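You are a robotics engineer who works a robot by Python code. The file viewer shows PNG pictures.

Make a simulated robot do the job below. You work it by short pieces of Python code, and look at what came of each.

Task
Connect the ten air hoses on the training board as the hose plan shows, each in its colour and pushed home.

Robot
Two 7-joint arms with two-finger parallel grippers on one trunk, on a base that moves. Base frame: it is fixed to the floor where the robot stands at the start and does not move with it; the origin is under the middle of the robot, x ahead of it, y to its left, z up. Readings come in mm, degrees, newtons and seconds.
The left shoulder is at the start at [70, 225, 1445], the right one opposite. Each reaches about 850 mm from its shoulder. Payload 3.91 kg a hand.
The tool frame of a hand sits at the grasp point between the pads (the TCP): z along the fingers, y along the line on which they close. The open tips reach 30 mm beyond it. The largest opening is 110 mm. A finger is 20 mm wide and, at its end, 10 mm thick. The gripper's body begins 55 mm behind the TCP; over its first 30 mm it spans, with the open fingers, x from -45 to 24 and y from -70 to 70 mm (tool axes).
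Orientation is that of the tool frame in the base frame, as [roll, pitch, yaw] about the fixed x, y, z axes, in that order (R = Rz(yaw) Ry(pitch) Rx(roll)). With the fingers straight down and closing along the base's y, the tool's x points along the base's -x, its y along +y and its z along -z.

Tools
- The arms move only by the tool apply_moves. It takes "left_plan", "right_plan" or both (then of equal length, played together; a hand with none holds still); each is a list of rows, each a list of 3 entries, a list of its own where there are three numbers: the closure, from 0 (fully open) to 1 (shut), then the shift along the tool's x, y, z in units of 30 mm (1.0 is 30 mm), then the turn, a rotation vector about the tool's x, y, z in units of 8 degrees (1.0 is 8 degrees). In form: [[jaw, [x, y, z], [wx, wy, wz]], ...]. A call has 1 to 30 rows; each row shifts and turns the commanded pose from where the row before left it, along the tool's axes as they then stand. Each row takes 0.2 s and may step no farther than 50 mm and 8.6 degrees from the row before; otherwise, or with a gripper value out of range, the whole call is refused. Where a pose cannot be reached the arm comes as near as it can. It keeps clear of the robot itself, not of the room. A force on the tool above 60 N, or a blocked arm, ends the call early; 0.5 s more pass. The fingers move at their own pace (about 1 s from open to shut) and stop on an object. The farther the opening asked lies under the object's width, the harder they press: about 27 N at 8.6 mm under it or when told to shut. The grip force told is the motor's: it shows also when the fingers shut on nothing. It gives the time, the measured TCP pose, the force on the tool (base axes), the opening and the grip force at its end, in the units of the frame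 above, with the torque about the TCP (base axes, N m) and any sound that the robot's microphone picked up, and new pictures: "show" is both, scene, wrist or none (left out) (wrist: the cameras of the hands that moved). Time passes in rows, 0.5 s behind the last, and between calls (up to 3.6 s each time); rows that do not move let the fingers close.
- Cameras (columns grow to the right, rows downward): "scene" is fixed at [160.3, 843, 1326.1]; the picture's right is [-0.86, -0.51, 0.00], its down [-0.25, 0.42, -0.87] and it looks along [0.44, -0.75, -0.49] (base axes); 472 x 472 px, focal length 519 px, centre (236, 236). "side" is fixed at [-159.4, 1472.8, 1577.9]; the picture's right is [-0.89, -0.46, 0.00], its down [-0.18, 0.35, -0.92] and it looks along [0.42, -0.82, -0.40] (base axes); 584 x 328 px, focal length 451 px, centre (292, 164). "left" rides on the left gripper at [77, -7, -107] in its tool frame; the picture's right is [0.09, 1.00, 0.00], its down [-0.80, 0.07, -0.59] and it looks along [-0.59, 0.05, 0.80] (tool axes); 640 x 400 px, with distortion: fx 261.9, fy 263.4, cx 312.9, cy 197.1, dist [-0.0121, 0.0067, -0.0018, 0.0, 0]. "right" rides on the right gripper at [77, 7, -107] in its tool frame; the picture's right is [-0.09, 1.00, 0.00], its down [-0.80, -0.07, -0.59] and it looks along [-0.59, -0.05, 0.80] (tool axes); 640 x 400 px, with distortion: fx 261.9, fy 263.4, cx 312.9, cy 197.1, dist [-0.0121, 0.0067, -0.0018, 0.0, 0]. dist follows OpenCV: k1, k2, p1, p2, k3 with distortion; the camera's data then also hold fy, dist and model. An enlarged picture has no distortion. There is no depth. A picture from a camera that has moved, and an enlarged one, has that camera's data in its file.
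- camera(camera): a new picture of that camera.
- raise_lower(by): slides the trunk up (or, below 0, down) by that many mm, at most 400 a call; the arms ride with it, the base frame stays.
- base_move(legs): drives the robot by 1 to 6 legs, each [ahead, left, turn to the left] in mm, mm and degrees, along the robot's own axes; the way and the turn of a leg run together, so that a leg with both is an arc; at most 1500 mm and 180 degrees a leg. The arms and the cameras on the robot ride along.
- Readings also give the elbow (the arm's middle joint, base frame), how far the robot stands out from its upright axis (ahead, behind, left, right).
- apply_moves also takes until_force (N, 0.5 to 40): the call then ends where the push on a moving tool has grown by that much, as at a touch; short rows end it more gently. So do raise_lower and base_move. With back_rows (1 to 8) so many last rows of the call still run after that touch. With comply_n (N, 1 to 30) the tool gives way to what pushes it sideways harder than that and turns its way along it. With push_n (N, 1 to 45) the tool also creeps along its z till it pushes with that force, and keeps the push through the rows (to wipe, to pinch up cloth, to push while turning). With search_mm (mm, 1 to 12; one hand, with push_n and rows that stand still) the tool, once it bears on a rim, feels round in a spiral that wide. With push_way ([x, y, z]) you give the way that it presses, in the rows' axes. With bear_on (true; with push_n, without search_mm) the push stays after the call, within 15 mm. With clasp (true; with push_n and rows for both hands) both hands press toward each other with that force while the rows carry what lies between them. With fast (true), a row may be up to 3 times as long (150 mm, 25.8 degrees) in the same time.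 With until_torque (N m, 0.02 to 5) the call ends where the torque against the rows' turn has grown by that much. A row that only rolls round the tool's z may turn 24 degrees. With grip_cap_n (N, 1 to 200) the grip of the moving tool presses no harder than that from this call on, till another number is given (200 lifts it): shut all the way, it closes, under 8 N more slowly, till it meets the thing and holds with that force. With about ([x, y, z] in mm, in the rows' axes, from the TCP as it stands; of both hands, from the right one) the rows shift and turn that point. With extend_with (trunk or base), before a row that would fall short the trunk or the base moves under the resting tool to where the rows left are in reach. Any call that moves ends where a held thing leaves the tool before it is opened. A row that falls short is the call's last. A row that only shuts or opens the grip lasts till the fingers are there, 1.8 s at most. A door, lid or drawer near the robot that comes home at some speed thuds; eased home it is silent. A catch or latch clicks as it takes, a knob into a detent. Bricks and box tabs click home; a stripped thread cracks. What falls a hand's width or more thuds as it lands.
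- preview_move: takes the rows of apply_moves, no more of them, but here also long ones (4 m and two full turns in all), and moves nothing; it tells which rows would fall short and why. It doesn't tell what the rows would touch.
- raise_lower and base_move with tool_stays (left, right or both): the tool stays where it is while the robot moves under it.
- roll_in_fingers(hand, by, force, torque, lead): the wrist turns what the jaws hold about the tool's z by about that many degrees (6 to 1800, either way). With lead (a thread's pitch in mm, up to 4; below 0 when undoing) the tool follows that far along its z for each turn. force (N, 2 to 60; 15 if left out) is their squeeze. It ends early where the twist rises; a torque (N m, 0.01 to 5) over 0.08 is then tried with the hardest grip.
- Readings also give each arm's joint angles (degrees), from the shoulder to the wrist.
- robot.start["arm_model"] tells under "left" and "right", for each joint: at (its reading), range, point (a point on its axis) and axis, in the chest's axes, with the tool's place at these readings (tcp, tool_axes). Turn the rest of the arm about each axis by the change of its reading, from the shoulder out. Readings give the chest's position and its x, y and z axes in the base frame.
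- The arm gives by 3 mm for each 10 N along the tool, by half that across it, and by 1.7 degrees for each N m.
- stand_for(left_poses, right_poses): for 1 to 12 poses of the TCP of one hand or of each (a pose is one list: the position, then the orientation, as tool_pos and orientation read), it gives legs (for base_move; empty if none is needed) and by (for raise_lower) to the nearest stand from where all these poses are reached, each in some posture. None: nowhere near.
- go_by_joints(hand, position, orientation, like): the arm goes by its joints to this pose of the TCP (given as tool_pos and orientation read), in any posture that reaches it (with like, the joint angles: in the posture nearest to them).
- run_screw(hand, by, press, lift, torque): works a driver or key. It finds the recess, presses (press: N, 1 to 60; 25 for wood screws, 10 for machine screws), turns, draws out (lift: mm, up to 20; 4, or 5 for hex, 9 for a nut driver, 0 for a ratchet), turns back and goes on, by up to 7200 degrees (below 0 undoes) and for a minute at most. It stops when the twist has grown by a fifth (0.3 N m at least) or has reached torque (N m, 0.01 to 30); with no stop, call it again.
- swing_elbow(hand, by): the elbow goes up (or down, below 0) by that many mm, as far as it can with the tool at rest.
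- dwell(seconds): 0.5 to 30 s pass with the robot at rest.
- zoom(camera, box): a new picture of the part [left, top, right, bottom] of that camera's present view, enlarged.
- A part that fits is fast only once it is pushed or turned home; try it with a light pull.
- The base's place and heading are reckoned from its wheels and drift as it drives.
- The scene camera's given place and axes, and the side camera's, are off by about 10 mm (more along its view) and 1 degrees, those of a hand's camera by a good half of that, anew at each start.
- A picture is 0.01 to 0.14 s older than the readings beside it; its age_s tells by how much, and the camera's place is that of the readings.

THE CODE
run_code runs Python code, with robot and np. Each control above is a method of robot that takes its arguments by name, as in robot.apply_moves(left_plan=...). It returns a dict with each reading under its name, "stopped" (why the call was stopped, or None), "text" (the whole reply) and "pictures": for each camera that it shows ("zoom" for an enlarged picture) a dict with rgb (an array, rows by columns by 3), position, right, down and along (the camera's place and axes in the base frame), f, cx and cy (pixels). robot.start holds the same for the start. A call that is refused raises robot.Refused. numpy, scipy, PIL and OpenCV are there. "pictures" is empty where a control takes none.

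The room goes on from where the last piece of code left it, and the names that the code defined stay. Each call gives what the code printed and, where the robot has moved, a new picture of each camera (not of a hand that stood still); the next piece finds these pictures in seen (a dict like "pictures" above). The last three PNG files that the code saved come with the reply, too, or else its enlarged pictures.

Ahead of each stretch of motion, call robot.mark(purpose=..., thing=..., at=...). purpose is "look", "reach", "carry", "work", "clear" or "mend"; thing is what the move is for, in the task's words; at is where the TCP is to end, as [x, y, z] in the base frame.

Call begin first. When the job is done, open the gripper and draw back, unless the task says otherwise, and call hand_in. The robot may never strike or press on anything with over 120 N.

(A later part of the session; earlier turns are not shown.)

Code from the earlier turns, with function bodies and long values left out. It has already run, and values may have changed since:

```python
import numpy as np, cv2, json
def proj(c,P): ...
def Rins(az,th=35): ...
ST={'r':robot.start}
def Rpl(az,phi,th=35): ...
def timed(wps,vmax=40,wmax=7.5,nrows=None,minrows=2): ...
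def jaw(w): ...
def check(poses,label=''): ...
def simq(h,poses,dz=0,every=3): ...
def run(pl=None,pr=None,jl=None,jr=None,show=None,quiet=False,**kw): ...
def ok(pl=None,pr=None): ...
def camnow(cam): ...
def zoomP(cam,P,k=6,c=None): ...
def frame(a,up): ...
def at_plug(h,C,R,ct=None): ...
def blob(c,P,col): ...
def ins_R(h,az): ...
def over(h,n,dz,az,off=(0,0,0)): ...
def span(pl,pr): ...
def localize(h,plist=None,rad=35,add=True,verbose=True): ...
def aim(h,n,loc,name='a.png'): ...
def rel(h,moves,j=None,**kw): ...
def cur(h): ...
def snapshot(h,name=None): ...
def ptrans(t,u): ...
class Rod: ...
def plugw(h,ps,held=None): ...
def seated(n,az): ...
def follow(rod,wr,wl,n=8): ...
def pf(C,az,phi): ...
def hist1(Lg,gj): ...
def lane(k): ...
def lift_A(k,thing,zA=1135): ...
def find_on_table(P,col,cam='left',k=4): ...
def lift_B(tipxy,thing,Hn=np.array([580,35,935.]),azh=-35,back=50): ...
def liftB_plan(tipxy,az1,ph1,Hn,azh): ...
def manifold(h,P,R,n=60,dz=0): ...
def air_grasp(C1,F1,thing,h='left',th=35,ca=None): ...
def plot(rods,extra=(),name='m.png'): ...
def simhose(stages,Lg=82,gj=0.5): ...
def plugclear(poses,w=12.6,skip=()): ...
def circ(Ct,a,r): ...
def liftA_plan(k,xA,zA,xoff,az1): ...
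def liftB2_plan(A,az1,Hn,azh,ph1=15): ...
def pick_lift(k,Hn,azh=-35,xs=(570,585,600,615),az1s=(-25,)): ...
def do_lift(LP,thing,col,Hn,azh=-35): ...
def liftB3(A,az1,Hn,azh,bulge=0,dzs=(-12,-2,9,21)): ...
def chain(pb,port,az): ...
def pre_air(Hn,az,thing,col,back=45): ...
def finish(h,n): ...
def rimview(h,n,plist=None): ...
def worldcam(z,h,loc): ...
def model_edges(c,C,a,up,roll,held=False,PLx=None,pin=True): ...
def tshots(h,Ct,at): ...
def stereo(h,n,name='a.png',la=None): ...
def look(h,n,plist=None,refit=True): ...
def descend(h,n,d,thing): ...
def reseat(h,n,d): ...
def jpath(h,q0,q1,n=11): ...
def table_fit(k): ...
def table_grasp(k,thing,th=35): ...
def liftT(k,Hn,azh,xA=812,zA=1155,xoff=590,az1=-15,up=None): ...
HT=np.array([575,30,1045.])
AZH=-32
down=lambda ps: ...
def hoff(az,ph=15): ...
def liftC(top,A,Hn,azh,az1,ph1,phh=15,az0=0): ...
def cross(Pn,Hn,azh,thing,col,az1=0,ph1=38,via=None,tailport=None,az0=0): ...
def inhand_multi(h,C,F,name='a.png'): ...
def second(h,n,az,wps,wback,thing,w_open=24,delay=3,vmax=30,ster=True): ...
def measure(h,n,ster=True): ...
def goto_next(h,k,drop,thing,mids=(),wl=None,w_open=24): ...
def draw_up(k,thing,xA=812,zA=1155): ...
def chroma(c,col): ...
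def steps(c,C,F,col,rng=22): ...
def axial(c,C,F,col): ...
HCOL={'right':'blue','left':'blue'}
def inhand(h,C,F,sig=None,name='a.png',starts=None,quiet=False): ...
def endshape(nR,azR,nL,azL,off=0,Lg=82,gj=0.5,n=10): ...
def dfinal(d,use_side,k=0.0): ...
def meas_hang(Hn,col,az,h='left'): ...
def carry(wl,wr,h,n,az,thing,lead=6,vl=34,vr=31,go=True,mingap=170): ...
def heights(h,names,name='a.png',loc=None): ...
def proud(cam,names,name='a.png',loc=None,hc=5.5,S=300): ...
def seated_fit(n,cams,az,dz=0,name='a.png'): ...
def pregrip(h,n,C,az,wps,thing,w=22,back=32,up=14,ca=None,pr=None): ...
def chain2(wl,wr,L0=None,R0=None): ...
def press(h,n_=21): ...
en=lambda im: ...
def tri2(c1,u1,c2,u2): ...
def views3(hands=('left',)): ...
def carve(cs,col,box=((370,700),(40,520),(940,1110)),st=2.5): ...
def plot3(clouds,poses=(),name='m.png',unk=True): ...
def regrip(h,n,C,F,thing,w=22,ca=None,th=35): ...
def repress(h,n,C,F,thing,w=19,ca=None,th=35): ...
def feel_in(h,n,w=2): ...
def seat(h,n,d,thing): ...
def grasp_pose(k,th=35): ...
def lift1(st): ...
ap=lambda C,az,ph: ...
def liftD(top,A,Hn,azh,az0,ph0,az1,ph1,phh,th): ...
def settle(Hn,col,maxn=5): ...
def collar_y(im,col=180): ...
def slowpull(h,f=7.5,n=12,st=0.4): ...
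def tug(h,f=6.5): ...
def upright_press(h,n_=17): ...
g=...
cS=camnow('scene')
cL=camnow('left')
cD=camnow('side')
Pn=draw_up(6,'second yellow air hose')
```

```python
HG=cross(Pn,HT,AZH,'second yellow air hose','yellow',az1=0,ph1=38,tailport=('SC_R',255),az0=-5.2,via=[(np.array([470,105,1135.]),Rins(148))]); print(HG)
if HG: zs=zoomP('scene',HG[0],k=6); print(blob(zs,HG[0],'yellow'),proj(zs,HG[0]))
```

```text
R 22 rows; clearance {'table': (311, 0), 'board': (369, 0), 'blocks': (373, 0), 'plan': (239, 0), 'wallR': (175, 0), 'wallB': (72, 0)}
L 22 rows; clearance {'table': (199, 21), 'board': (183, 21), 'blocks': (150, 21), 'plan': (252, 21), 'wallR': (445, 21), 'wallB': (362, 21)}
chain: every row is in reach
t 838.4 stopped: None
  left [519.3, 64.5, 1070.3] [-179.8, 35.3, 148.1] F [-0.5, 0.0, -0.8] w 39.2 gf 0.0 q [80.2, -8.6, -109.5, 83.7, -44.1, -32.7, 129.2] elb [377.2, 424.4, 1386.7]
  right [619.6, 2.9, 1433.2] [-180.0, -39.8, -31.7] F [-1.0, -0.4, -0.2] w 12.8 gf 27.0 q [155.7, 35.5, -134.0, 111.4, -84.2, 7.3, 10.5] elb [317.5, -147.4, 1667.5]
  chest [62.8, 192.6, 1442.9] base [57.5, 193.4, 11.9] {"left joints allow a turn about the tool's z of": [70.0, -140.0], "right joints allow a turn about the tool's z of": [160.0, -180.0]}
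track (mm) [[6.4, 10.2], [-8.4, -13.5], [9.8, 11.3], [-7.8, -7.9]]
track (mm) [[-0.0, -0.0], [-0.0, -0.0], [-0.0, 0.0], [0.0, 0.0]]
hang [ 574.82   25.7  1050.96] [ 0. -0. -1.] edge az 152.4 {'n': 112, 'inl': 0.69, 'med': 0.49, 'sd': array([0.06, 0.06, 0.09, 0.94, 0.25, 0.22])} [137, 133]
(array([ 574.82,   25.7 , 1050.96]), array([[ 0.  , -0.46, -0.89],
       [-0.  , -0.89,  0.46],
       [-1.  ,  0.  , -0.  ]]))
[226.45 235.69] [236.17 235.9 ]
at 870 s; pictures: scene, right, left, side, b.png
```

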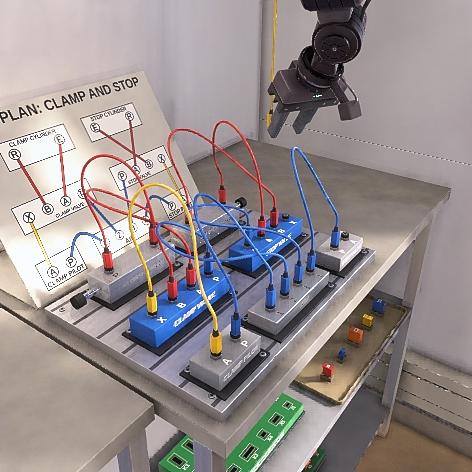

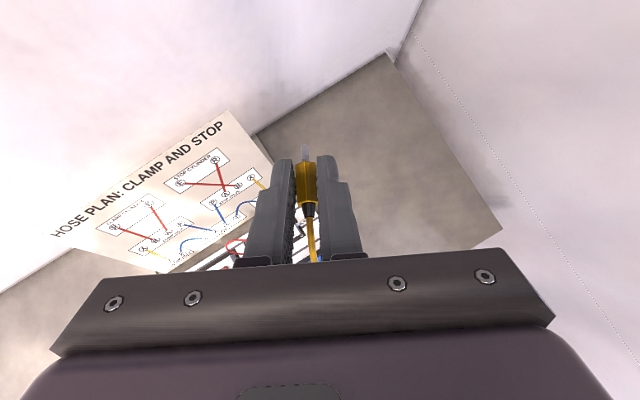

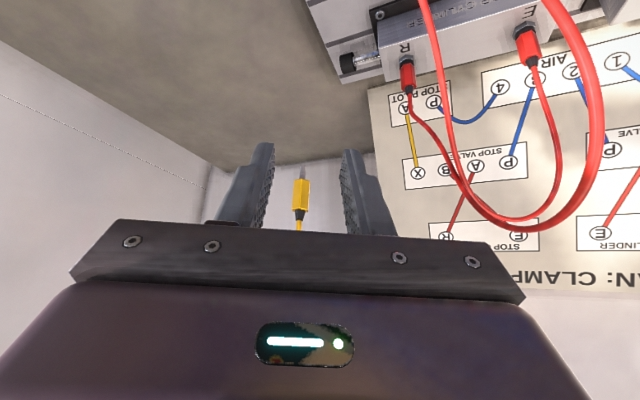

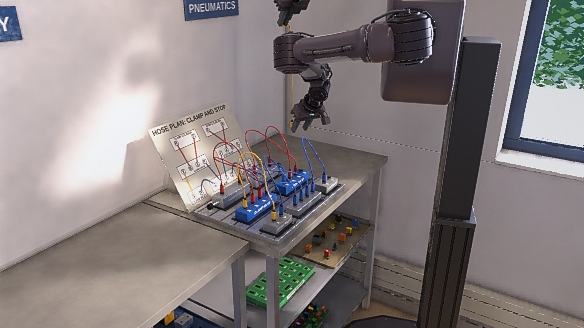

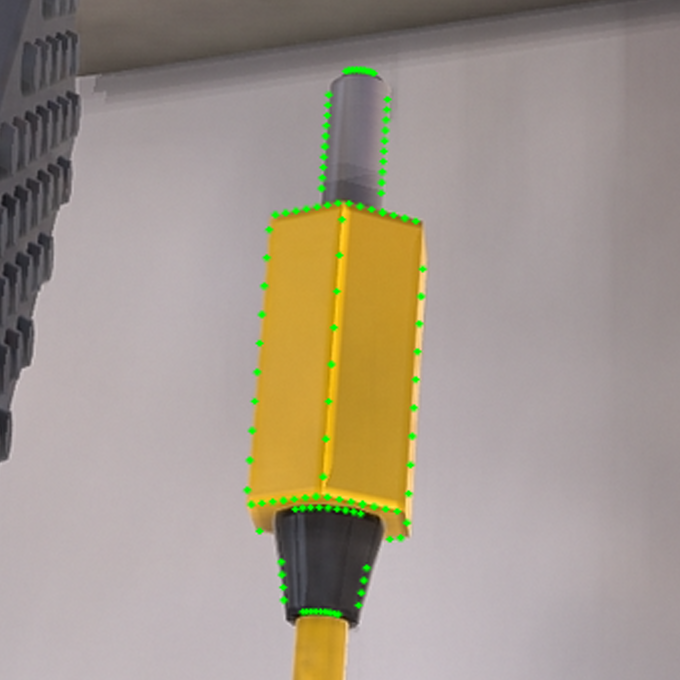

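```python
air_grasp(*HG,'second yellow air hose, second plug')
L0,R0=cur('left'),cur('right')
for azL in(165,172,178):
    wl=[L0,at_plug('left',[480,40,1060],Rins(154)),over('left','SP_A',100,azL-4,off=(8,-14,0)),over('left','SP_A',42,azL,off=(0,-2,0)),over('left','SP_A',13,azL)]
    wr=[R0,at_plug('right',[590,-25,1330],Rpl(308,38)),at_plug('right',[555,-50,1215],Rpl(285,68)),at_plug('right',[530,-55,1085],Rpl(268,88))]
    pl,pr=carry(wl,wr,'left','SP_A',azL,'',go=False,vr=29)
    az=262; tr=timed([pr[-1],over('right','SV_X',75,az,off=(4,-24,0)),over('right','SV_X',-25,az)],vmax=45,wmax=8); tl=timed([pl[-1],(np.array([340,100,1000.]),Rins(165)),(np.array([315,170,1040.]),Rins(160))],nrows=len(tr),vmax=70,wmax=12)
    print(azL,len(tr),len(tl),chain2(pl[1::2]+[pl[-1]]+tl,pr[1::2]+[pr[-1]]+tr)[:300])
simq('right',pr,every=5)
```

```text
6 rows; clearance {'table': (201, 5), 'board': (185, 5), 'blocks': (151, 3), 'plan': (214, 5), 'wallR': (414, 5), 'wallB': (317, 4)}
t 872.4 stopped: None
  left [560.7, 33.4, 1069.3] [179.4, 35.0, 151.9] F [-0.2, 0.5, 0.9] w 12.5 gf 27.5 q [78.8, -17.7, -108.2, 67.3, -45.8, -29.0, 128.4] elb [368.7, 375.8, 1382.7]
  right [618.8, 2.5, 1430.3] [-180.0, -39.8, -31.7] F [-0.7, -0.2, -0.5] w 12.8 gf 26.7 q [155.7, 35.4, -133.8, 111.4, -84.4, 7.4, 10.5] elb [314.5, -148.8, 1665.4]
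  chest [61.9, 191.4, 1441.8] base [57.5, 193.4, 11.9] {"left joints allow a turn about the tool's z of": [20.0, -110.0]}
expected in tool [-2.61 -0.27 24.33] [ 0.57 -0.01  0.82]
left in hand [-2.62 -0.01 26.25] angle 34.9 side 0.3 tip [12.24  0.11 47.58] contrast [97, 35] corner h -8.2
L 16 rows; clearance {'table': (86, 15), 'board': (70, 15), 'blocks': (41, 15), 'plan': (221, 0), 'wallR': (413, 0), 'wallB': (325, 0)}
R 16 rows; clearance {'table': (235, 15), 'board': (240, 15), 'blocks': (223, 15), 'plan': (279, 15), 'wallR': (200, 15), 'wallB': (255, 4)}
span [336, 323, 306, 292, 279, 268, 263, 261, 260, 260, 260, 258, 255, 250, 247, 246]
(np.float64(16.6), 'SP_P', 15) (np.float64(226.4), 'SC_R', 15) (np.float64(9.7), 'SP_P', 0) gap 270
True
165 8 8 every row is in reach
L 16 rows; clearance {'table': (86, 15), 'board': (70, 15), 'blocks': (41, 15), 'plan': (221, 0), 'wallR': (413, 0), 'wallB': (325, 0)}
R 16 rows; clearance {'table': (235, 15), 'board': (240, 15), 'blocks': (223, 15), 'plan': (279, 15), 'wallR': (200, 15), 'wallB': (255, 4)}
span [336, 323, 306, 292, 279, 268, 263, 260, 260, 260, 260, 258, 255, 250, 247, 246]
(np.float64(17.8), 'SP_P', 15) (np.float64(226.4), 'SC_R', 15) (np.float64(10.9), 'SP_P', 0) gap 269
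True
172 8 8 every row is in reach
L 16 rows; clearance {'table': (86, 15), 'board': (70, 15), 'blocks': (41, 15), 'plan': (221, 0), 'wallR': (414, 0), 'wallB': (325, 0)}
R 16 rows; clearance {'table': (235, 15), 'board': (240, 15), 'blocks': (223, 15), 'plan': (279, 15), 'wallR': (200, 15), 'wallB': (255, 4)}
span [337, 323, 307, 292, 279, 268, 262, 260, 259, 260, 260, 258, 255, 250, 247, 246]
(np.float64(18.6), 'SP_P', 15) (np.float64(226.4), 'SC_R', 15) (np.float64(10.9), 'SP_P', 0) gap 268
True
178 8 8 every row is in reach
   0 [ 155.   35. -135.  110.  -84.    9.   11.] 0 0 elbow [ 321. -149. 1665.]
   5 [ 147.   45. -138.  105.  -84.   25.   23.] 0 0 elbow [ 344. -186. 1619.]
   10 [ 123.   76. -124.  104.  -78.   23.   29.] 0 6 elbow [ 309. -280. 1480.]
   15 [  88.   88. -108.  103.  -54.   24.   31.] 0 30 elbow [ 263. -301. 1434.]
at 872 s; pictures: scene, left, side, a.png
```

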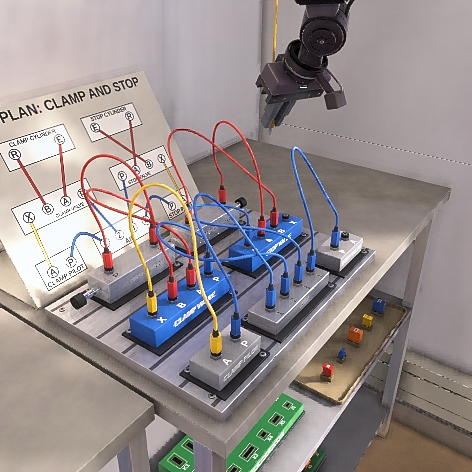

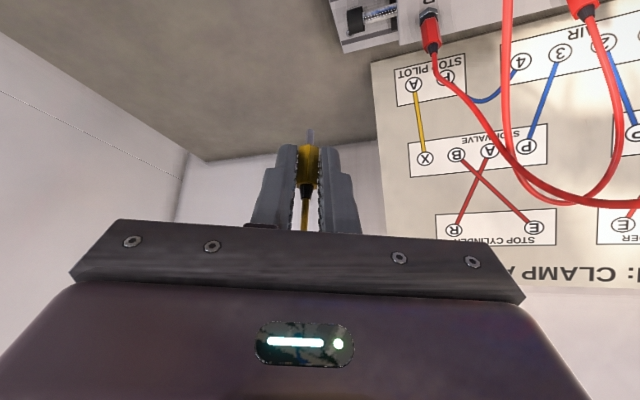

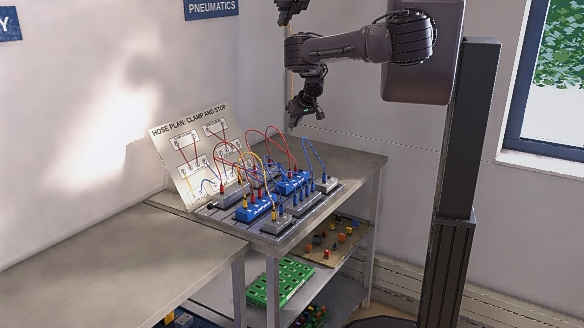

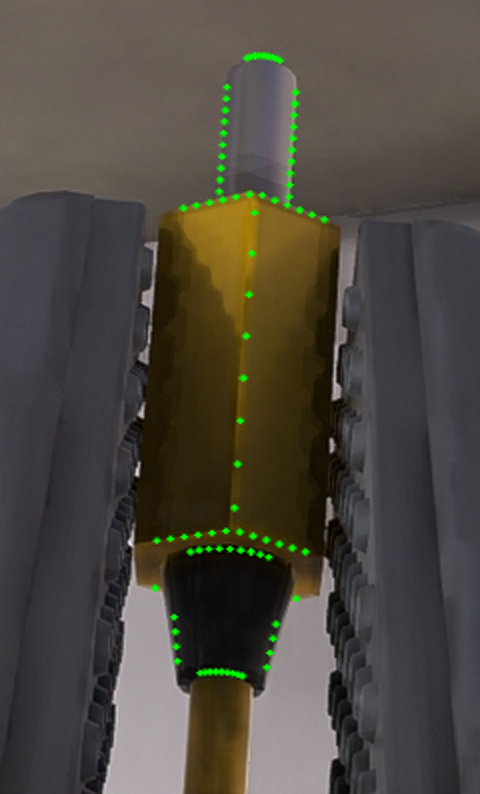

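```python
azL=174
wl=[L0,at_plug('left',[480,40,1060],Rins(154)),over('left','SP_A',100,azL-4,off=(8,-14,0)),over('left','SP_A',42,azL,off=(0,-2,0)),over('left','SP_A',13,azL)]
d=carry(wl,wr,'left','SP_A',azL,'second yellow air hose to stop pilot A',vr=28)
```

```text
L 17 rows; clearance {'table': (86, 16), 'board': (70, 16), 'blocks': (41, 16), 'plan': (220, 0), 'wallR': (413, 0), 'wallB': (324, 0)}
R 17 rows; clearance {'table': (235, 16), 'board': (240, 16), 'blocks': (223, 16), 'plan': (279, 16), 'wallR': (200, 16), 'wallB': (256, 5)}
span [337, 324, 308, 294, 281, 270, 263, 259, 258, 258, 258, 258, 256, 254, 250, 247, 246]
(np.float64(18.1), 'SP_P', 16) (np.float64(226.4), 'SC_R', 16) (np.float64(10.9), 'SP_P', 0) gap 268
True
t 876.9 stopped: None
  left [375.3, 85.5, 956.8] [-179.1, 34.8, 174.4] F [-0.5, 0.2, -0.5] w 12.5 gf 26.9 q [49.5, -7.6, -110.6, 85.7, -45.9, -71.1, 144.2] elb [306.1, 415.3, 1246.1]
  right [529.5, -77.4, 1104.2] [179.8, 32.8, -92.2] F [-0.3, -0.2, 0.8] w 12.8 gf 27.2 q [111.7, 87.6, -133.0, 103.7, -52.3, 24.3, 31.9] elb [259.3, -300.0, 1440.6]
  chest [61.4, 189.9, 1443.0] base [57.5, 193.4, 11.9] {"left joints allow a turn about the tool's z of": [40.0, -170.0], "right joints allow a turn about the tool's z of": [140.0, -200.0]}
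left in hand [-2.18 -0.05 25.64] angle 34.9 side 0.1 tip [12.69  0.   46.97] contrast [120, 29] corner h -8.9
loc left ['SP_A'] corr [-0.61  0.09 -0.93  0.    0.02  0.  ] res [0.1] sd [1.21 0.28 0.92]
tip->port (base) [  1.67   1.26 -12.79] plug axis [-0.   -0.01 -1.  ]
loc right ['SV_X', 'SP_A'] corr [ 0.1  -0.7  -0.3  -0.09  0.06 -0.04] res [0.3 0.2] sd [0.73 0.9  0.75]
side view shift (np.int64(20), np.float64(1.0396138212386994), np.float64(-0.034152937832633734)) along [-0.92 -0.4   0.01]
at 877 s; pictures: scene, right, left, side, b.png, a.png
```

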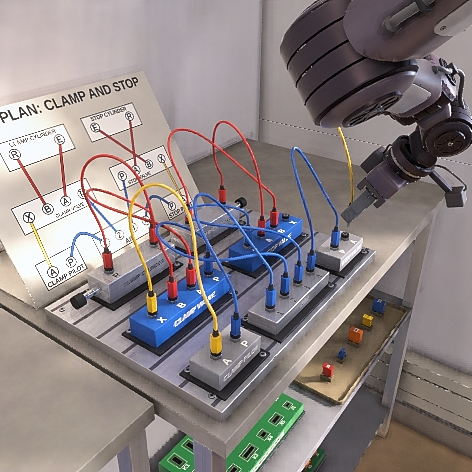

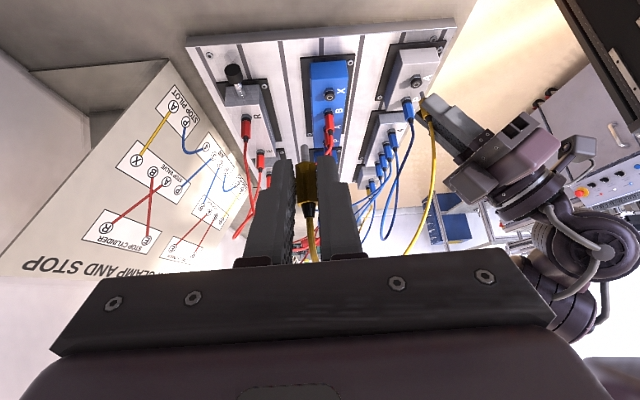

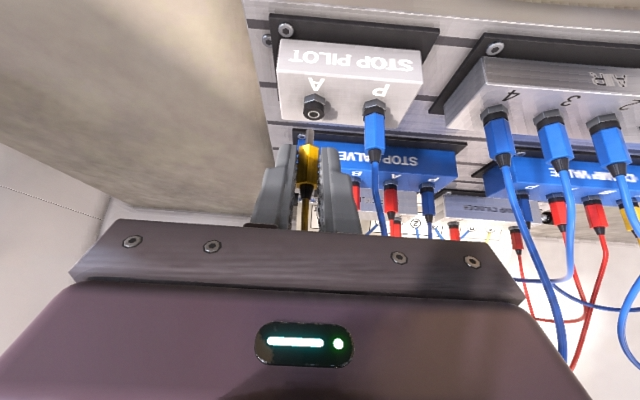

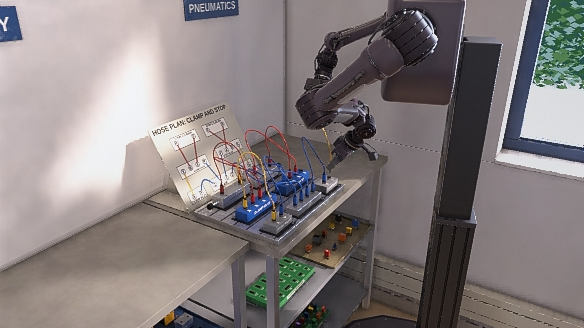

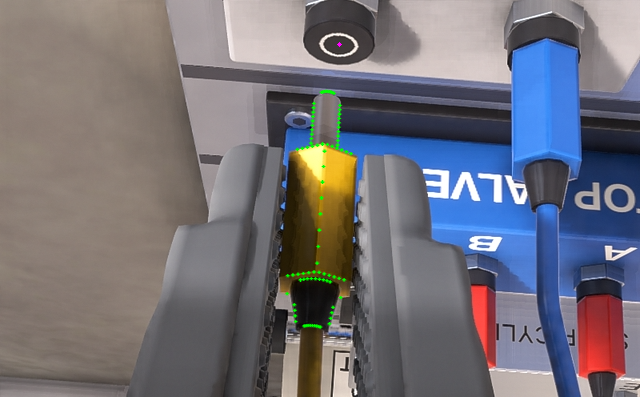

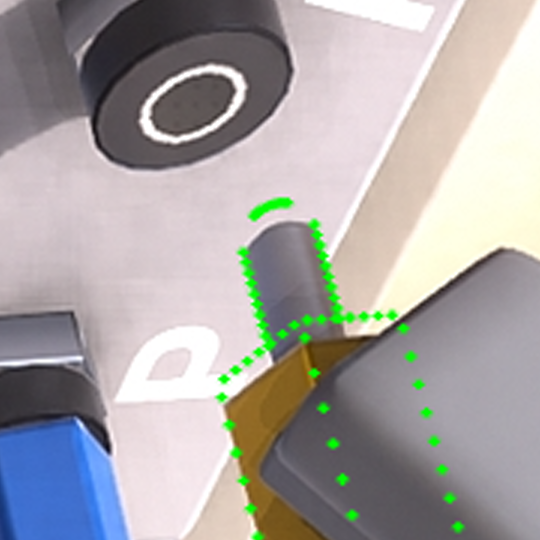

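```python
def tug(h,f=5.5):
    F0=ST['r'][h+'_force'][2]; k=max(1,int(np.ceil(F0/3.2/1.1)))
    r=rel(h,[[0,0,max(F0,0.5)/3.2/k]]*k+[[0,0,0.45]]*16,until_force=float(max(F0,0)+f)); r['_tug']=bool(r['stopped']); return r
dd=dfinal(d,True,1.3); print(dd)
seat('left','SP_A',dd,'second yellow air hose into stop pilot A')
```

```text
side view says 1.42
[  2.83   1.15 -13.56]
t 878.9 stop stopped in row 7 ( depth ~8.6 F [0.9, 0.7, -3.3]
t 880.1 stop: None | moved [-1.44 -0.14 -5.9 ] turn [ 0.19 -0.71  0.25] F [-1.1, 5.4, 19.9] T [0.19, -0.15, 0.09] w 12.5 {'left_mean force': [-1.33, 4.8, 12.03], 'right_mean force': [0.08, 0.23, 0.15], 'heard': 'snap'}
t 884.9 stop: None | moved [ 1.82 -0.26  2.86] turn [-0.09  1.16 -0.38] F [-2.7, 1.7, -9.3] T [0.08, 0.25, 0.05] w 12.5 {}
NOT CONFIRMED SP_A
at 885 s; pictures: scene, left, side, a.png
```

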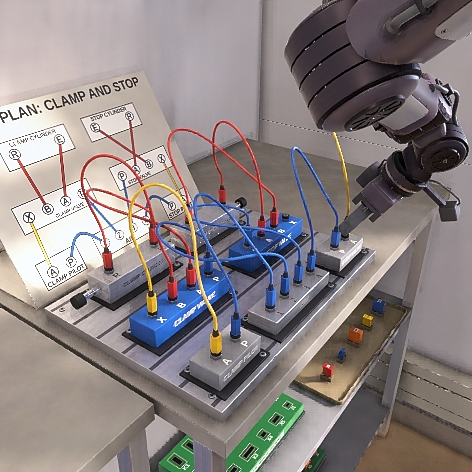

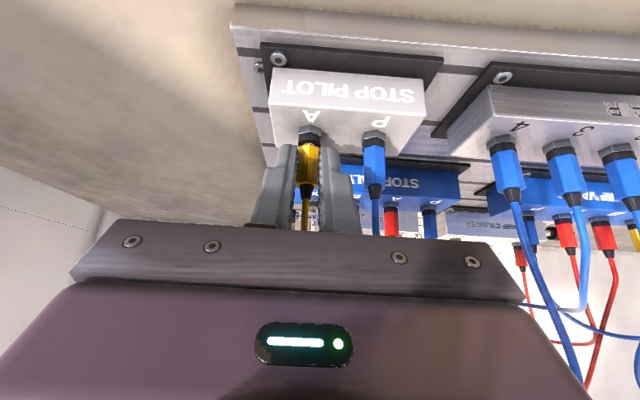

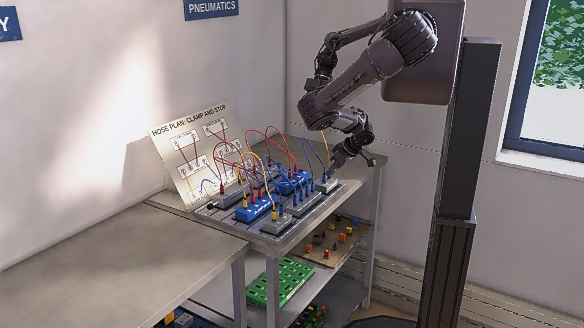

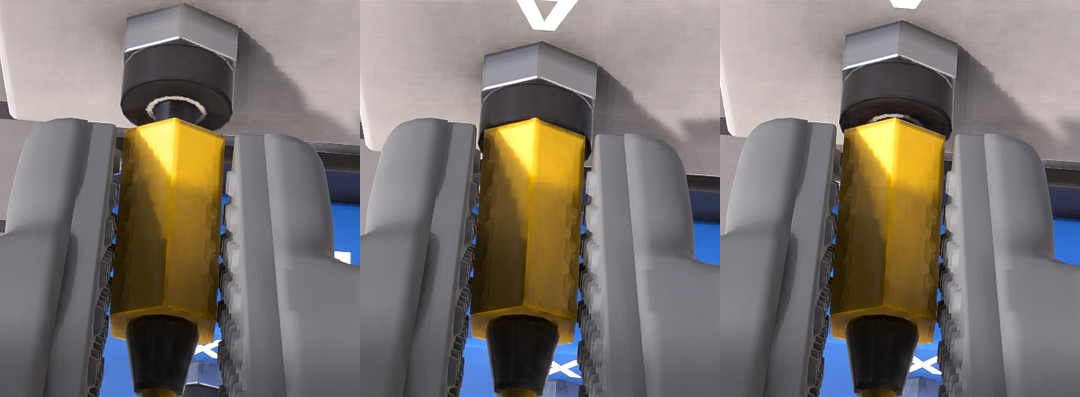

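```python
h='left'; robot.mark(purpose='mend',thing='second yellow air hose plug in stop pilot A: lift clear',at=list(cur(h)[0]+[0,0,15]))
r=rel(h,[[-0.3,0.2,2],[0,0,4],[0,0,4.5],[0,0,2.5]]); d=measure(h,'SP_A')
```

```text
t 885.9 stop: None | moved [ 0.67  0.85 16.56] turn [-0.24 -0.45  0.01] F [0.6, -0.2, -0.8] T [0.0, 0.04, 0.0] w 12.5 {'heard': 'pop'}
left in hand [-2.18 -0.07 25.64] angle 34.9 side 0.2 tip [12.68  0.02 46.97] contrast [121, 31] corner h -8.9
loc left ['SP_A'] corr [-0.66 -0.46 -1.   -0.01  0.02 -0.  ] res [0.1] sd [1.27 0.26 0.91]
tip->port (base) [-1.97  0.43 -4.11] plug axis [-0.   -0.01 -1.  ]
loc right ['SV_X', 'SP_A'] corr [-0.04 -0.86 -0.5  -0.12  0.06 -0.02] res [0.3 0.2] sd [0.73 0.96 0.79]
side view shift (np.int64(19), np.float64(0.5291510125006854), np.float64(-0.02774539170985324)) along [-0.92 -0.39  0.  ]
at 886 s; pictures: scene, left, side, b.png, a.png
```

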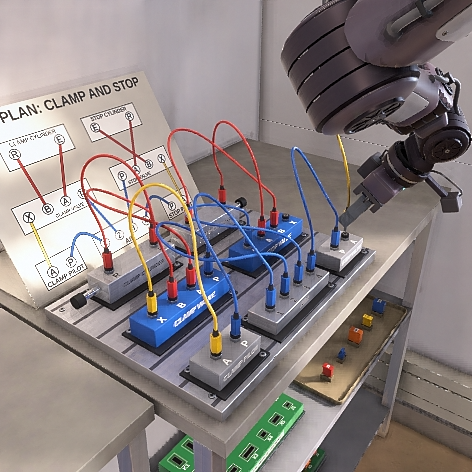

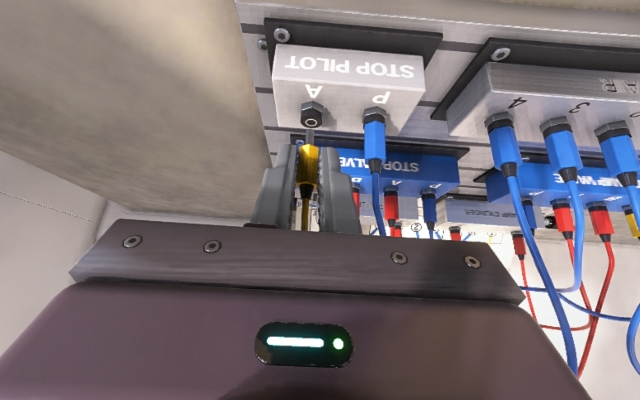

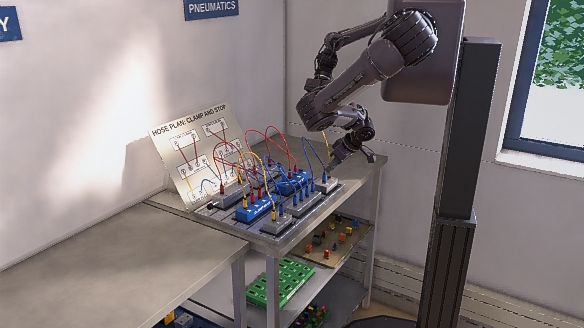

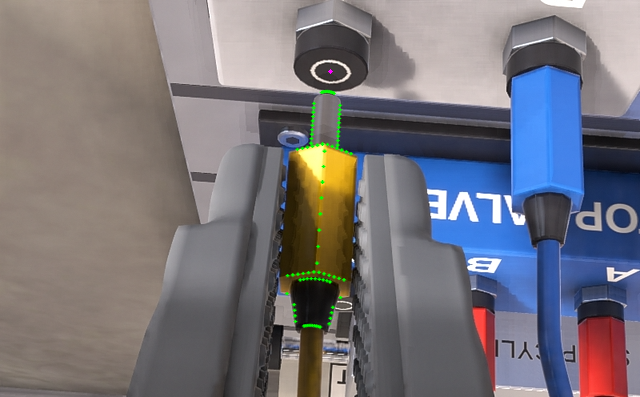

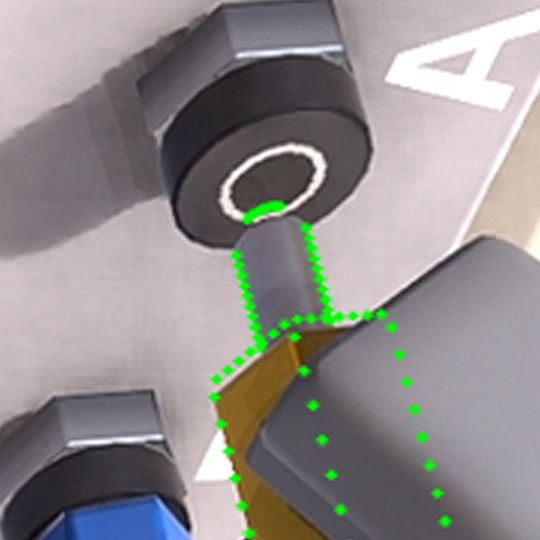

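```python
def tug(h,f=5.0):
    F0=ST['r'][h+'_force'][2]
    if F0>4.5: F0=rel(h,[[0,0,F0/2.9/3]]*3)[h+'_force'][2]
    r=rel(h,[[0,0,0.45]]*int((max(F0,0)/3+4.2)/0.45),until_force=float(f+0.3*F0)); r['_tug']=bool(r['stopped']) or r[h+'_force'][2]<-4.5; return r
dd=dfinal(d,True,0.9); print(dd)
seat('left','SP_A',dd,'second yellow air hose into stop pilot A')
```

```text
side view says 0.72
[-1.35  0.37 -4.52]
t 887.8 stop stopped in row 6 ( depth ~9.0 F [0.9, 1.4, -2.6]
t 888.9 stop: None | moved [ 0.34 -0.02 -5.84] turn [-0.22 -0.3   0.33] F [1.7, 4.4, 18.9] T [0.15, -0.28, 0.04] w 12.5 {'left_mean force': [1.97, 2.94, 11.1], 'right_mean force': [0.17, -0.05, 0.02], 'heard': 'snap'}
t 889.8 stop: None | moved [ 0.68 -0.43 -0.56] turn [ 0.32  0.56 -0.38] F [1.7, 1.7, 3.6] T [0.09, -0.14, 0.03] w 12.5 {}
t 892.2 stop: stopped in row 10 (left hand): the force on the tool changed by as much as was asked; the commanded pose now lies on the row's line, as far along as the tool got | moved [-0.37 -0.32  0.9 ] turn [-0.14  0.08 -0.09] F [1.3, -0.7, -2.1] T [-0.05, -0.05, 0.01] w 12.5 {'stopped in row 10 (left hand)': "the force on the tool changed by as much as was asked; the commanded pose now lies on the row's line, as far along as the tool got"}
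SEATED SP_A
at 892 s; pictures: scene, left, side, a.png
```

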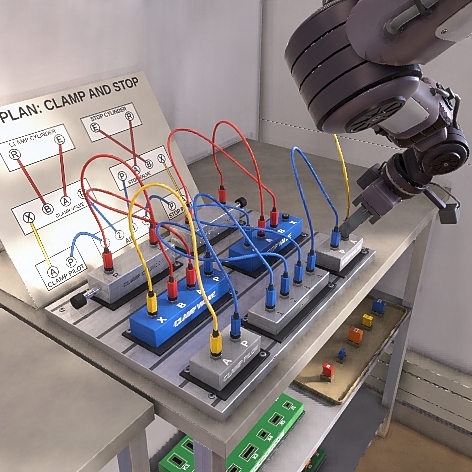

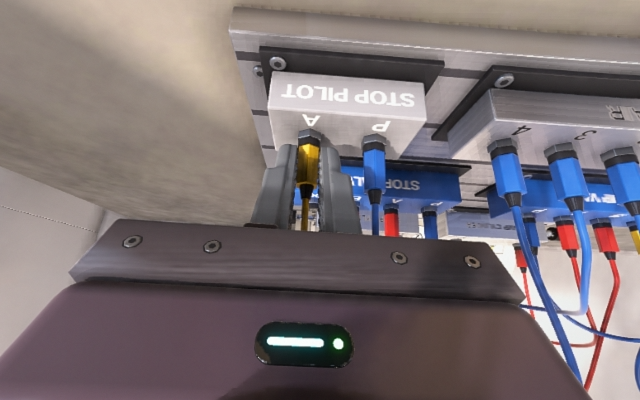

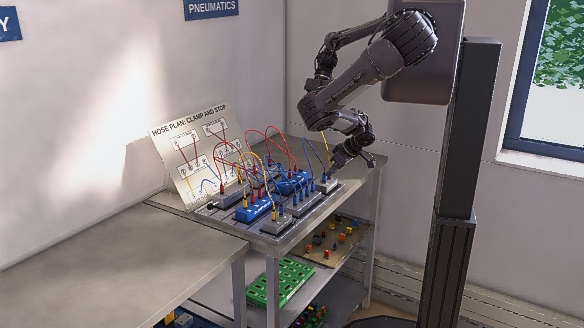

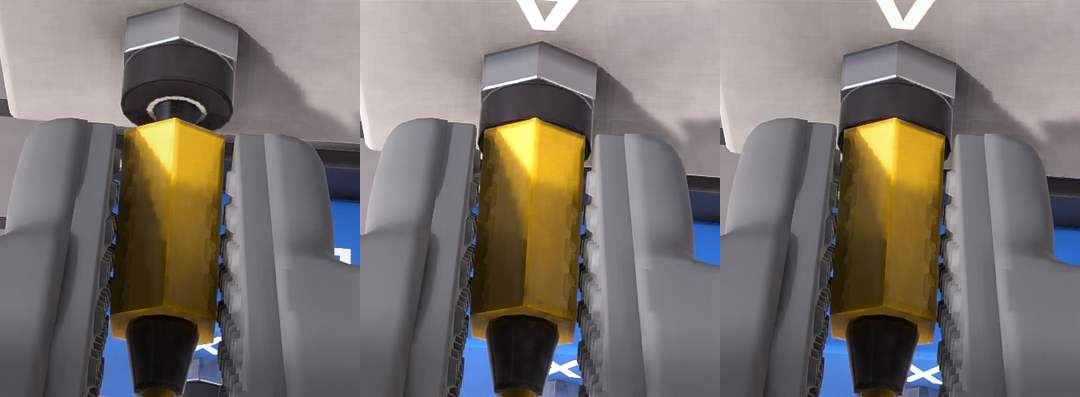

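```python
d=second('right','SV_X',262,[over('right','SV_X',90,264,off=(6,-36,0)),over('right','SV_X',38,262,off=(0,-4,0))],[(np.array([328,112,1005.]),Rins(168)),(np.array([320,160,1030.]),Rins(160))],'second yellow air hose to stop valve X',delay=3,vmax=24,w_open=22)
```

```text
right 14 rows; clearance {'table': (89, 13), 'board': (73, 13), 'blocks': (39, 13), 'plan': (210, 13), 'wallR': (199, 0), 'wallB': (306, 2)}
left 14 rows; clearance {'table': (59, 0), 'board': (43, 0), 'blocks': (13, 0), 'plan': (308, 0), 'wallR': (449, 0), 'wallB': (511, 0)}
(np.float64(29.5), 'SV_B', 14) (np.float64(14.3), 'SP_A', 0) (np.float64(30.6), 'SV_B', 0)
t 895.9 stopped: None
  left [318.0, 160.5, 1030.5] [-179.5, 34.9, 160.3] F [0.2, 0.1, -0.2] w 39.7 gf 0.1 q [51.1, 12.5, -105.9, 117.0, -53.1, -76.9, 136.0] elb [293.4, 518.4, 1252.0]
  right [502.8, 61.3, 957.9] [179.8, 34.7, -98.0] F [-0.4, 0.5, 0.2] w 12.8 gf 27.0 q [72.5, 63.6, -123.0, 100.2, -15.7, 6.9, 50.0] elb [358.3, -240.2, 1389.0]
  chest [60.1, 190.5, 1442.3] base [57.5, 193.4, 11.9] {"left joints allow a turn about the tool's z of": [60.0, -210.0], "right joints allow a turn about the tool's z of": [130.0, -230.0]}
right in hand [-7.01 -0.06 27.48] angle 35.0 side -0.1 tip [ 7.89 -0.11 48.79] contrast [68, 116] corner h -3.9
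loc right ['SV_X'] corr [-0.52 -0.5  -1.2  -0.02  0.01  0.  ] res [0.1] sd [0.37 1.21 0.84]
tip->port (base) [  1.57   1.07 -11.18] plug axis [-0. -0. -1.]
loc left ['SV_X'] corr [-0.27 -0.04 -0.46  0.01  0.06 -0.01] res [0.1] sd [1.11 0.77 0.9 ]
side view shift (np.int64(20), np.float64(-1.183497853456261), np.float64(-0.05858619071782273)) along [ 0.36  0.93 -0.01]
at 896 s; pictures: scene, right, left, side, b.png, a.png
```

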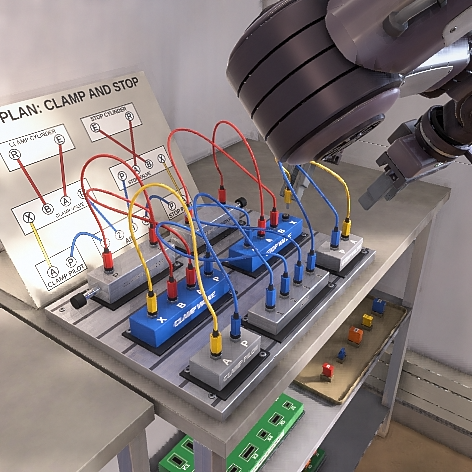

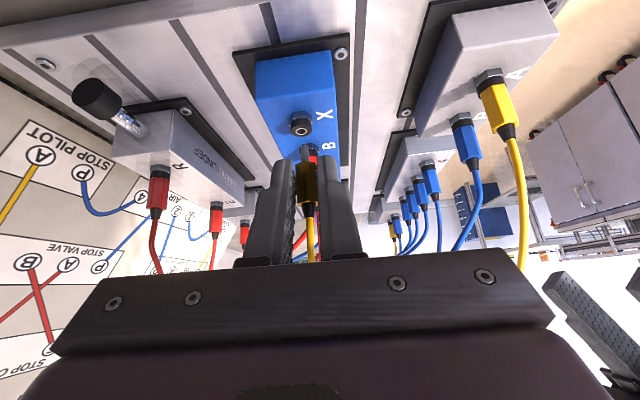

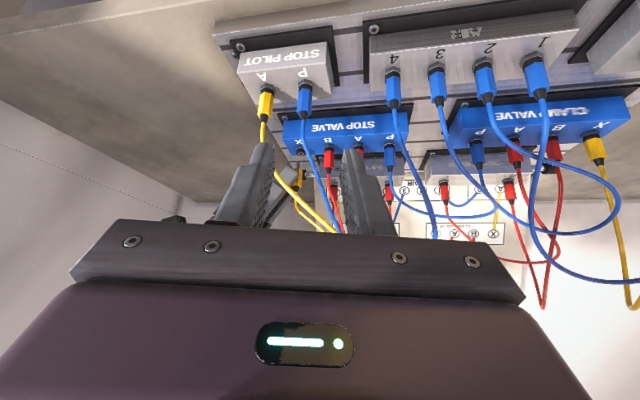

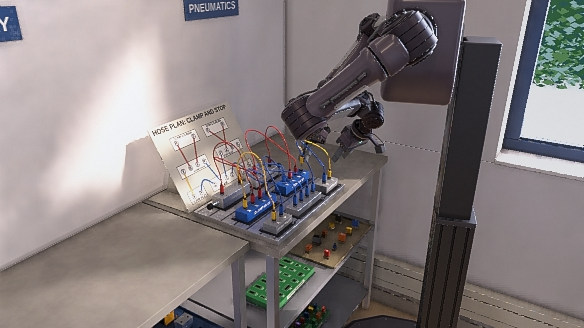

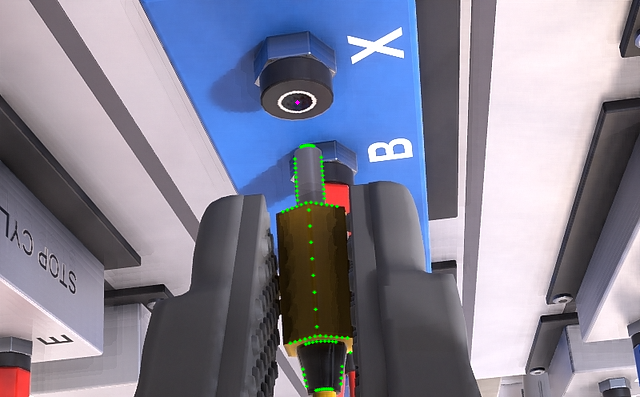

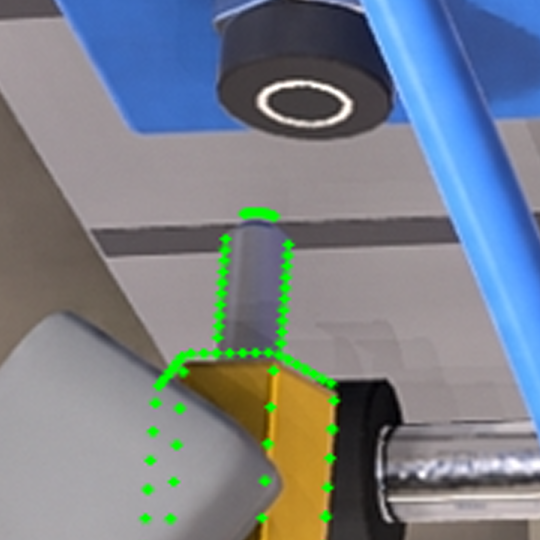

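```python
dd=dfinal(d,True,1.3); print(dd)
res=seat('right','SV_X',dd,'second yellow air hose into stop valve X'); print(res)
```

```text
side view says 1.38
[  1.81   2.23 -11.87]
t 897.5 stop stopped in row 5 ( depth ~2.5 F [-1.7, 0.6, -2.1]
in the mouth
t 900.7 stop: stopped in row 3 (right hand): it sank and bears again, or is held from two sides; the commanded pose is now the measured one | moved [ -1.23  -0.59 -12.35] turn [ 2.08 -1.49 -0.55] F [-1.3, -0.4, 2.8] T [-0.01, 0.14, 0.1] w 12.8 {'left_mean force': [0.07, 0.13, 0.0], 'right_mean force': [-2.0, -1.5, 7.6], 'the right tool went since the first touch': [-0.9, -1.0, -10.0], 'heard': 'snap', 'stopped in row 3 (right hand)': 'it sank and bears again, or is held from two sides; the commanded pose is now the measured one'}
t 902.4 stop: stopped in row 6 (right hand): the force on the tool changed by as much as was asked; the commanded pose now lies on the row's line, as far along as the tool got | moved [-0.56  0.02 -0.02] turn [-0.15 -0.09 -0.07] F [-2.4, -1.0, -0.3] T [-0.05, 0.07, 0.06] w 12.8 {'stopped in row 6 (right hand)': "the force on the tool changed by as much as was asked; the commanded pose now lies on the row's line, as far along as the tool got"}
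SEATED SV_X
True
at 902 s; pictures: scene, right, side, a.png
```

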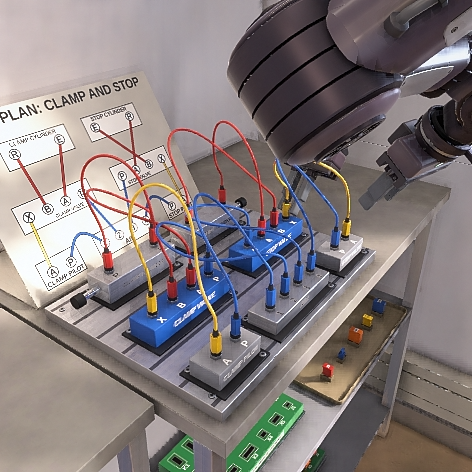

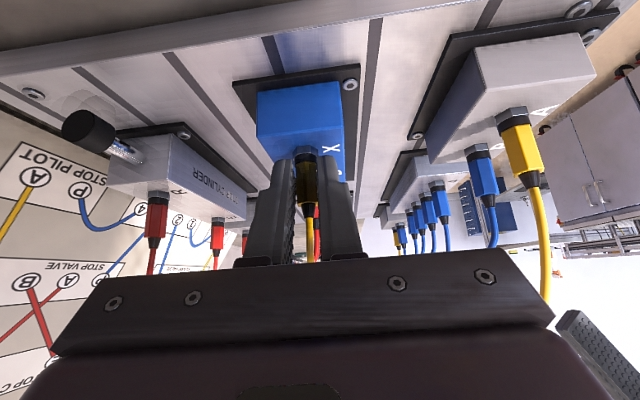

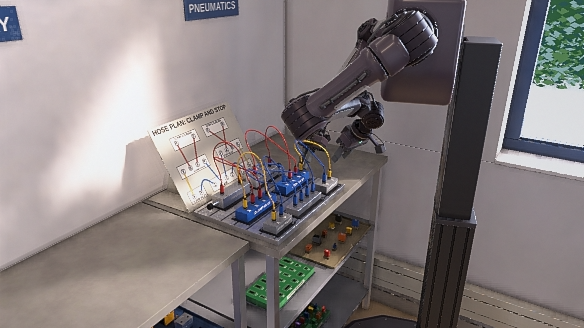

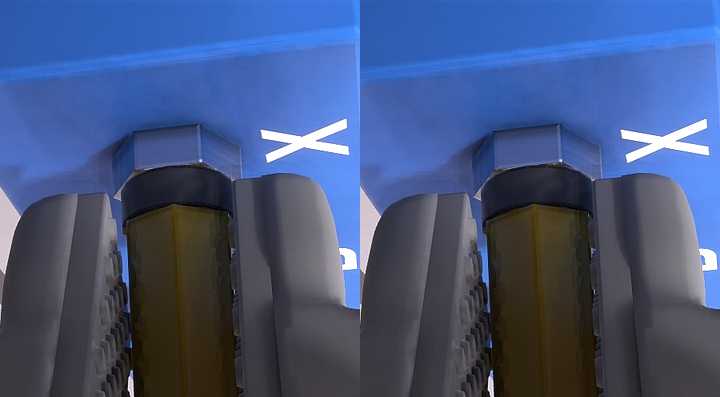

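```python
print(cur('right'),cur('left'))
o=proud('scene',['SV_X','SP_A','SP_P','SV_B'],'a.png')
o=proud('side',['SV_X','SP_A','SP_P','SV_B'],'b.png')
```

```text
(array([503.03,  63.27, 930.79]), array([[-0.11, -0.99,  0.1 ],
       [-0.79,  0.15,  0.59],
       [-0.6 , -0.02, -0.8 ]])) (array([ 318.53,  160.49, 1029.68]), array([[-0.77,  0.34,  0.54],
       [ 0.27,  0.94, -0.2 ],
       [-0.57, -0.01, -0.82]]))
SV_X  boot-collar 37.20 body-collar 4.98  (zt 32.15 zm -0.08 zb -5.05 y0 -1.4 q 67 92 38)
SP_A  boot-collar 36.86 body-collar 5.23  (zt 31.63 zm 0.01 zb -5.22 y0 0.3 q 126 128 53)
SP_P  boot-collar 36.95 body-collar 5.20  (zt 31.69 zm -0.06 zb -5.26 y0 -0.1 q 90 86 53)
SV_B  boot-collar 36.94 body-collar 5.18  (zt 31.69 zm -0.08 zb -5.26 y0 -0.3 q 133 86 58)
SV_X  boot-collar 36.94 body-collar 5.08  (zt 31.86 zm -0.00 zb -5.08 y0 -1.4 q 51 68 38)
SP_A  boot-collar 36.64 body-collar 5.16  (zt 31.46 zm -0.02 zb -5.18 y0 0.3 q 111 99 53)
SP_P  boot-collar 36.79 body-collar 5.09  (zt 31.70 zm 0.00 zb -5.09 y0 0.1 q 71 67 56)
SV_B  boot-collar 36.67 body-collar 9.95  (zt 31.56 zm 4.85 zb -5.11 y0 -0.3 q 101 103 47)
at 902 s; pictures: a.png, b.png
```

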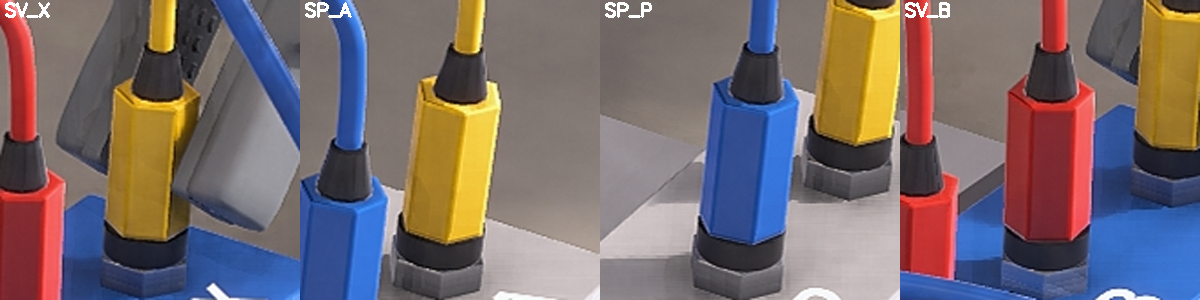

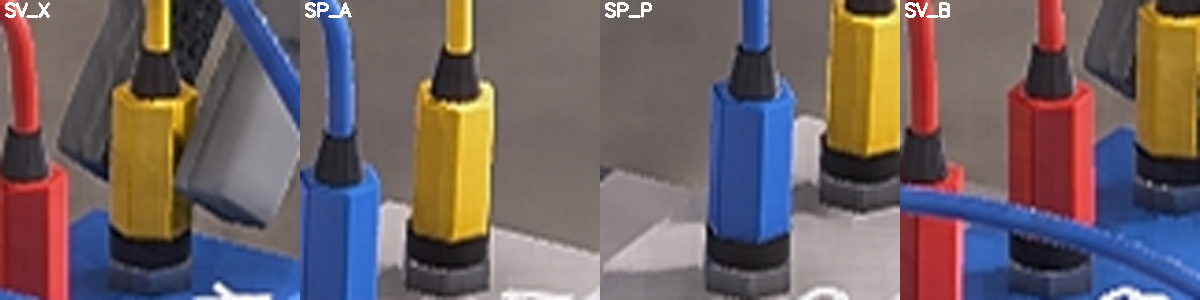

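```python
R0=cur('right'); L0=cur('left')
wr=[R0,(R0[0]-R0[1][:,2]*45,R0[1]),(np.array([470,-90,1100.]),Rins(262))]
wl=[L0,(np.array([285,185,1100.]),L0[1])]
pr=timed(wr,vmax=30); pl=timed(wl,vmax=30,nrows=len(pr))
pr=[R0,R0]+pr; pl=[L0,L0]+pl
check(pr,'R'); check(pl,'L'); print(plugclear(pr[3:],22),plugclear(pl[3:],40))
good=ok(pl,pr); print(good)
if good:
    robot.mark(purpose='clear',thing='second yellow air hose in stop valve X',at=list(wr[-1][0]))
    run(pl,pr,jl=jaw(40),jr=[jaw(22)]*6+[jaw(40)]*(len(pr)-6),show='both')
```

```text
R 12 rows; clearance {'table': (61, 0), 'board': (45, 0), 'blocks': (12, 1), 'plan': (196, 0), 'wallR': (175, 11), 'wallB': (349, 1)}
L 12 rows; clearance {'table': (160, 0), 'board': (146, 1), 'blocks': (123, 0), 'plan': (411, 0), 'wallR': (519, 0), 'wallB': (571, 0)}
(np.float64(15.6), 'SV_X', 0) (np.float64(108.6), 'A4', 0)
PREVIEW: left hand would fall short: row 8, 9, 10, 11 (row 8: the arm would meet the robot's body; short by 10.0 mm and 0.0 degrees; no clear posture reaches the last pose from here; it does with the base -71.0 mm ahead and 71.0 to the left; it does with the tool turned by [-23.0, 8.0, -17.0] degrees about the base axes; with extend_with the robot looks for a place from which the rows are in reach)
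False
at 902 s; pictures: scene, side
```

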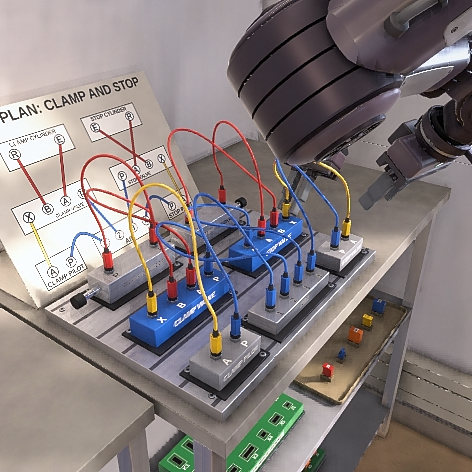

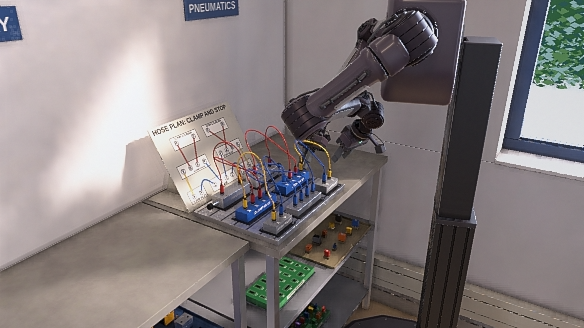

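```python
good=ok(pr=pr); print(good)
if good:
    robot.mark(purpose='clear',thing='second yellow air hose in stop valve X',at=list(wr[-1][0]))
    run(pr=pr,jr=[jaw(22)]*6+[jaw(40)]*(len(pr)-6),show='both')
```

```text
True
t 905.5 stopped: None
  left [318.3, 160.7, 1030.5] [-179.6, 35.0, 160.4] F [-0.4, -0.7, -0.1] w 39.7 gf 0.0 q [51.3, 12.8, -106.0, 117.1, -52.6, -76.6, 135.6] elb [291.2, 516.8, 1253.6]
  right [470.5, -90.7, 1099.5] [-179.5, 35.1, -97.8] F [-0.1, 0.7, -0.3] w 39.7 gf 0.2 q [90.0, 102.1, -113.5, 114.2, -50.0, 20.6, 31.7] elb [184.4, -314.4, 1436.0]
  chest [59.9, 189.3, 1443.2] base [57.5, 193.4, 11.9] {"right joints allow a turn about the tool's z of": [140.0, -200.0]}
at 905 s; pictures: scene, right, side
```

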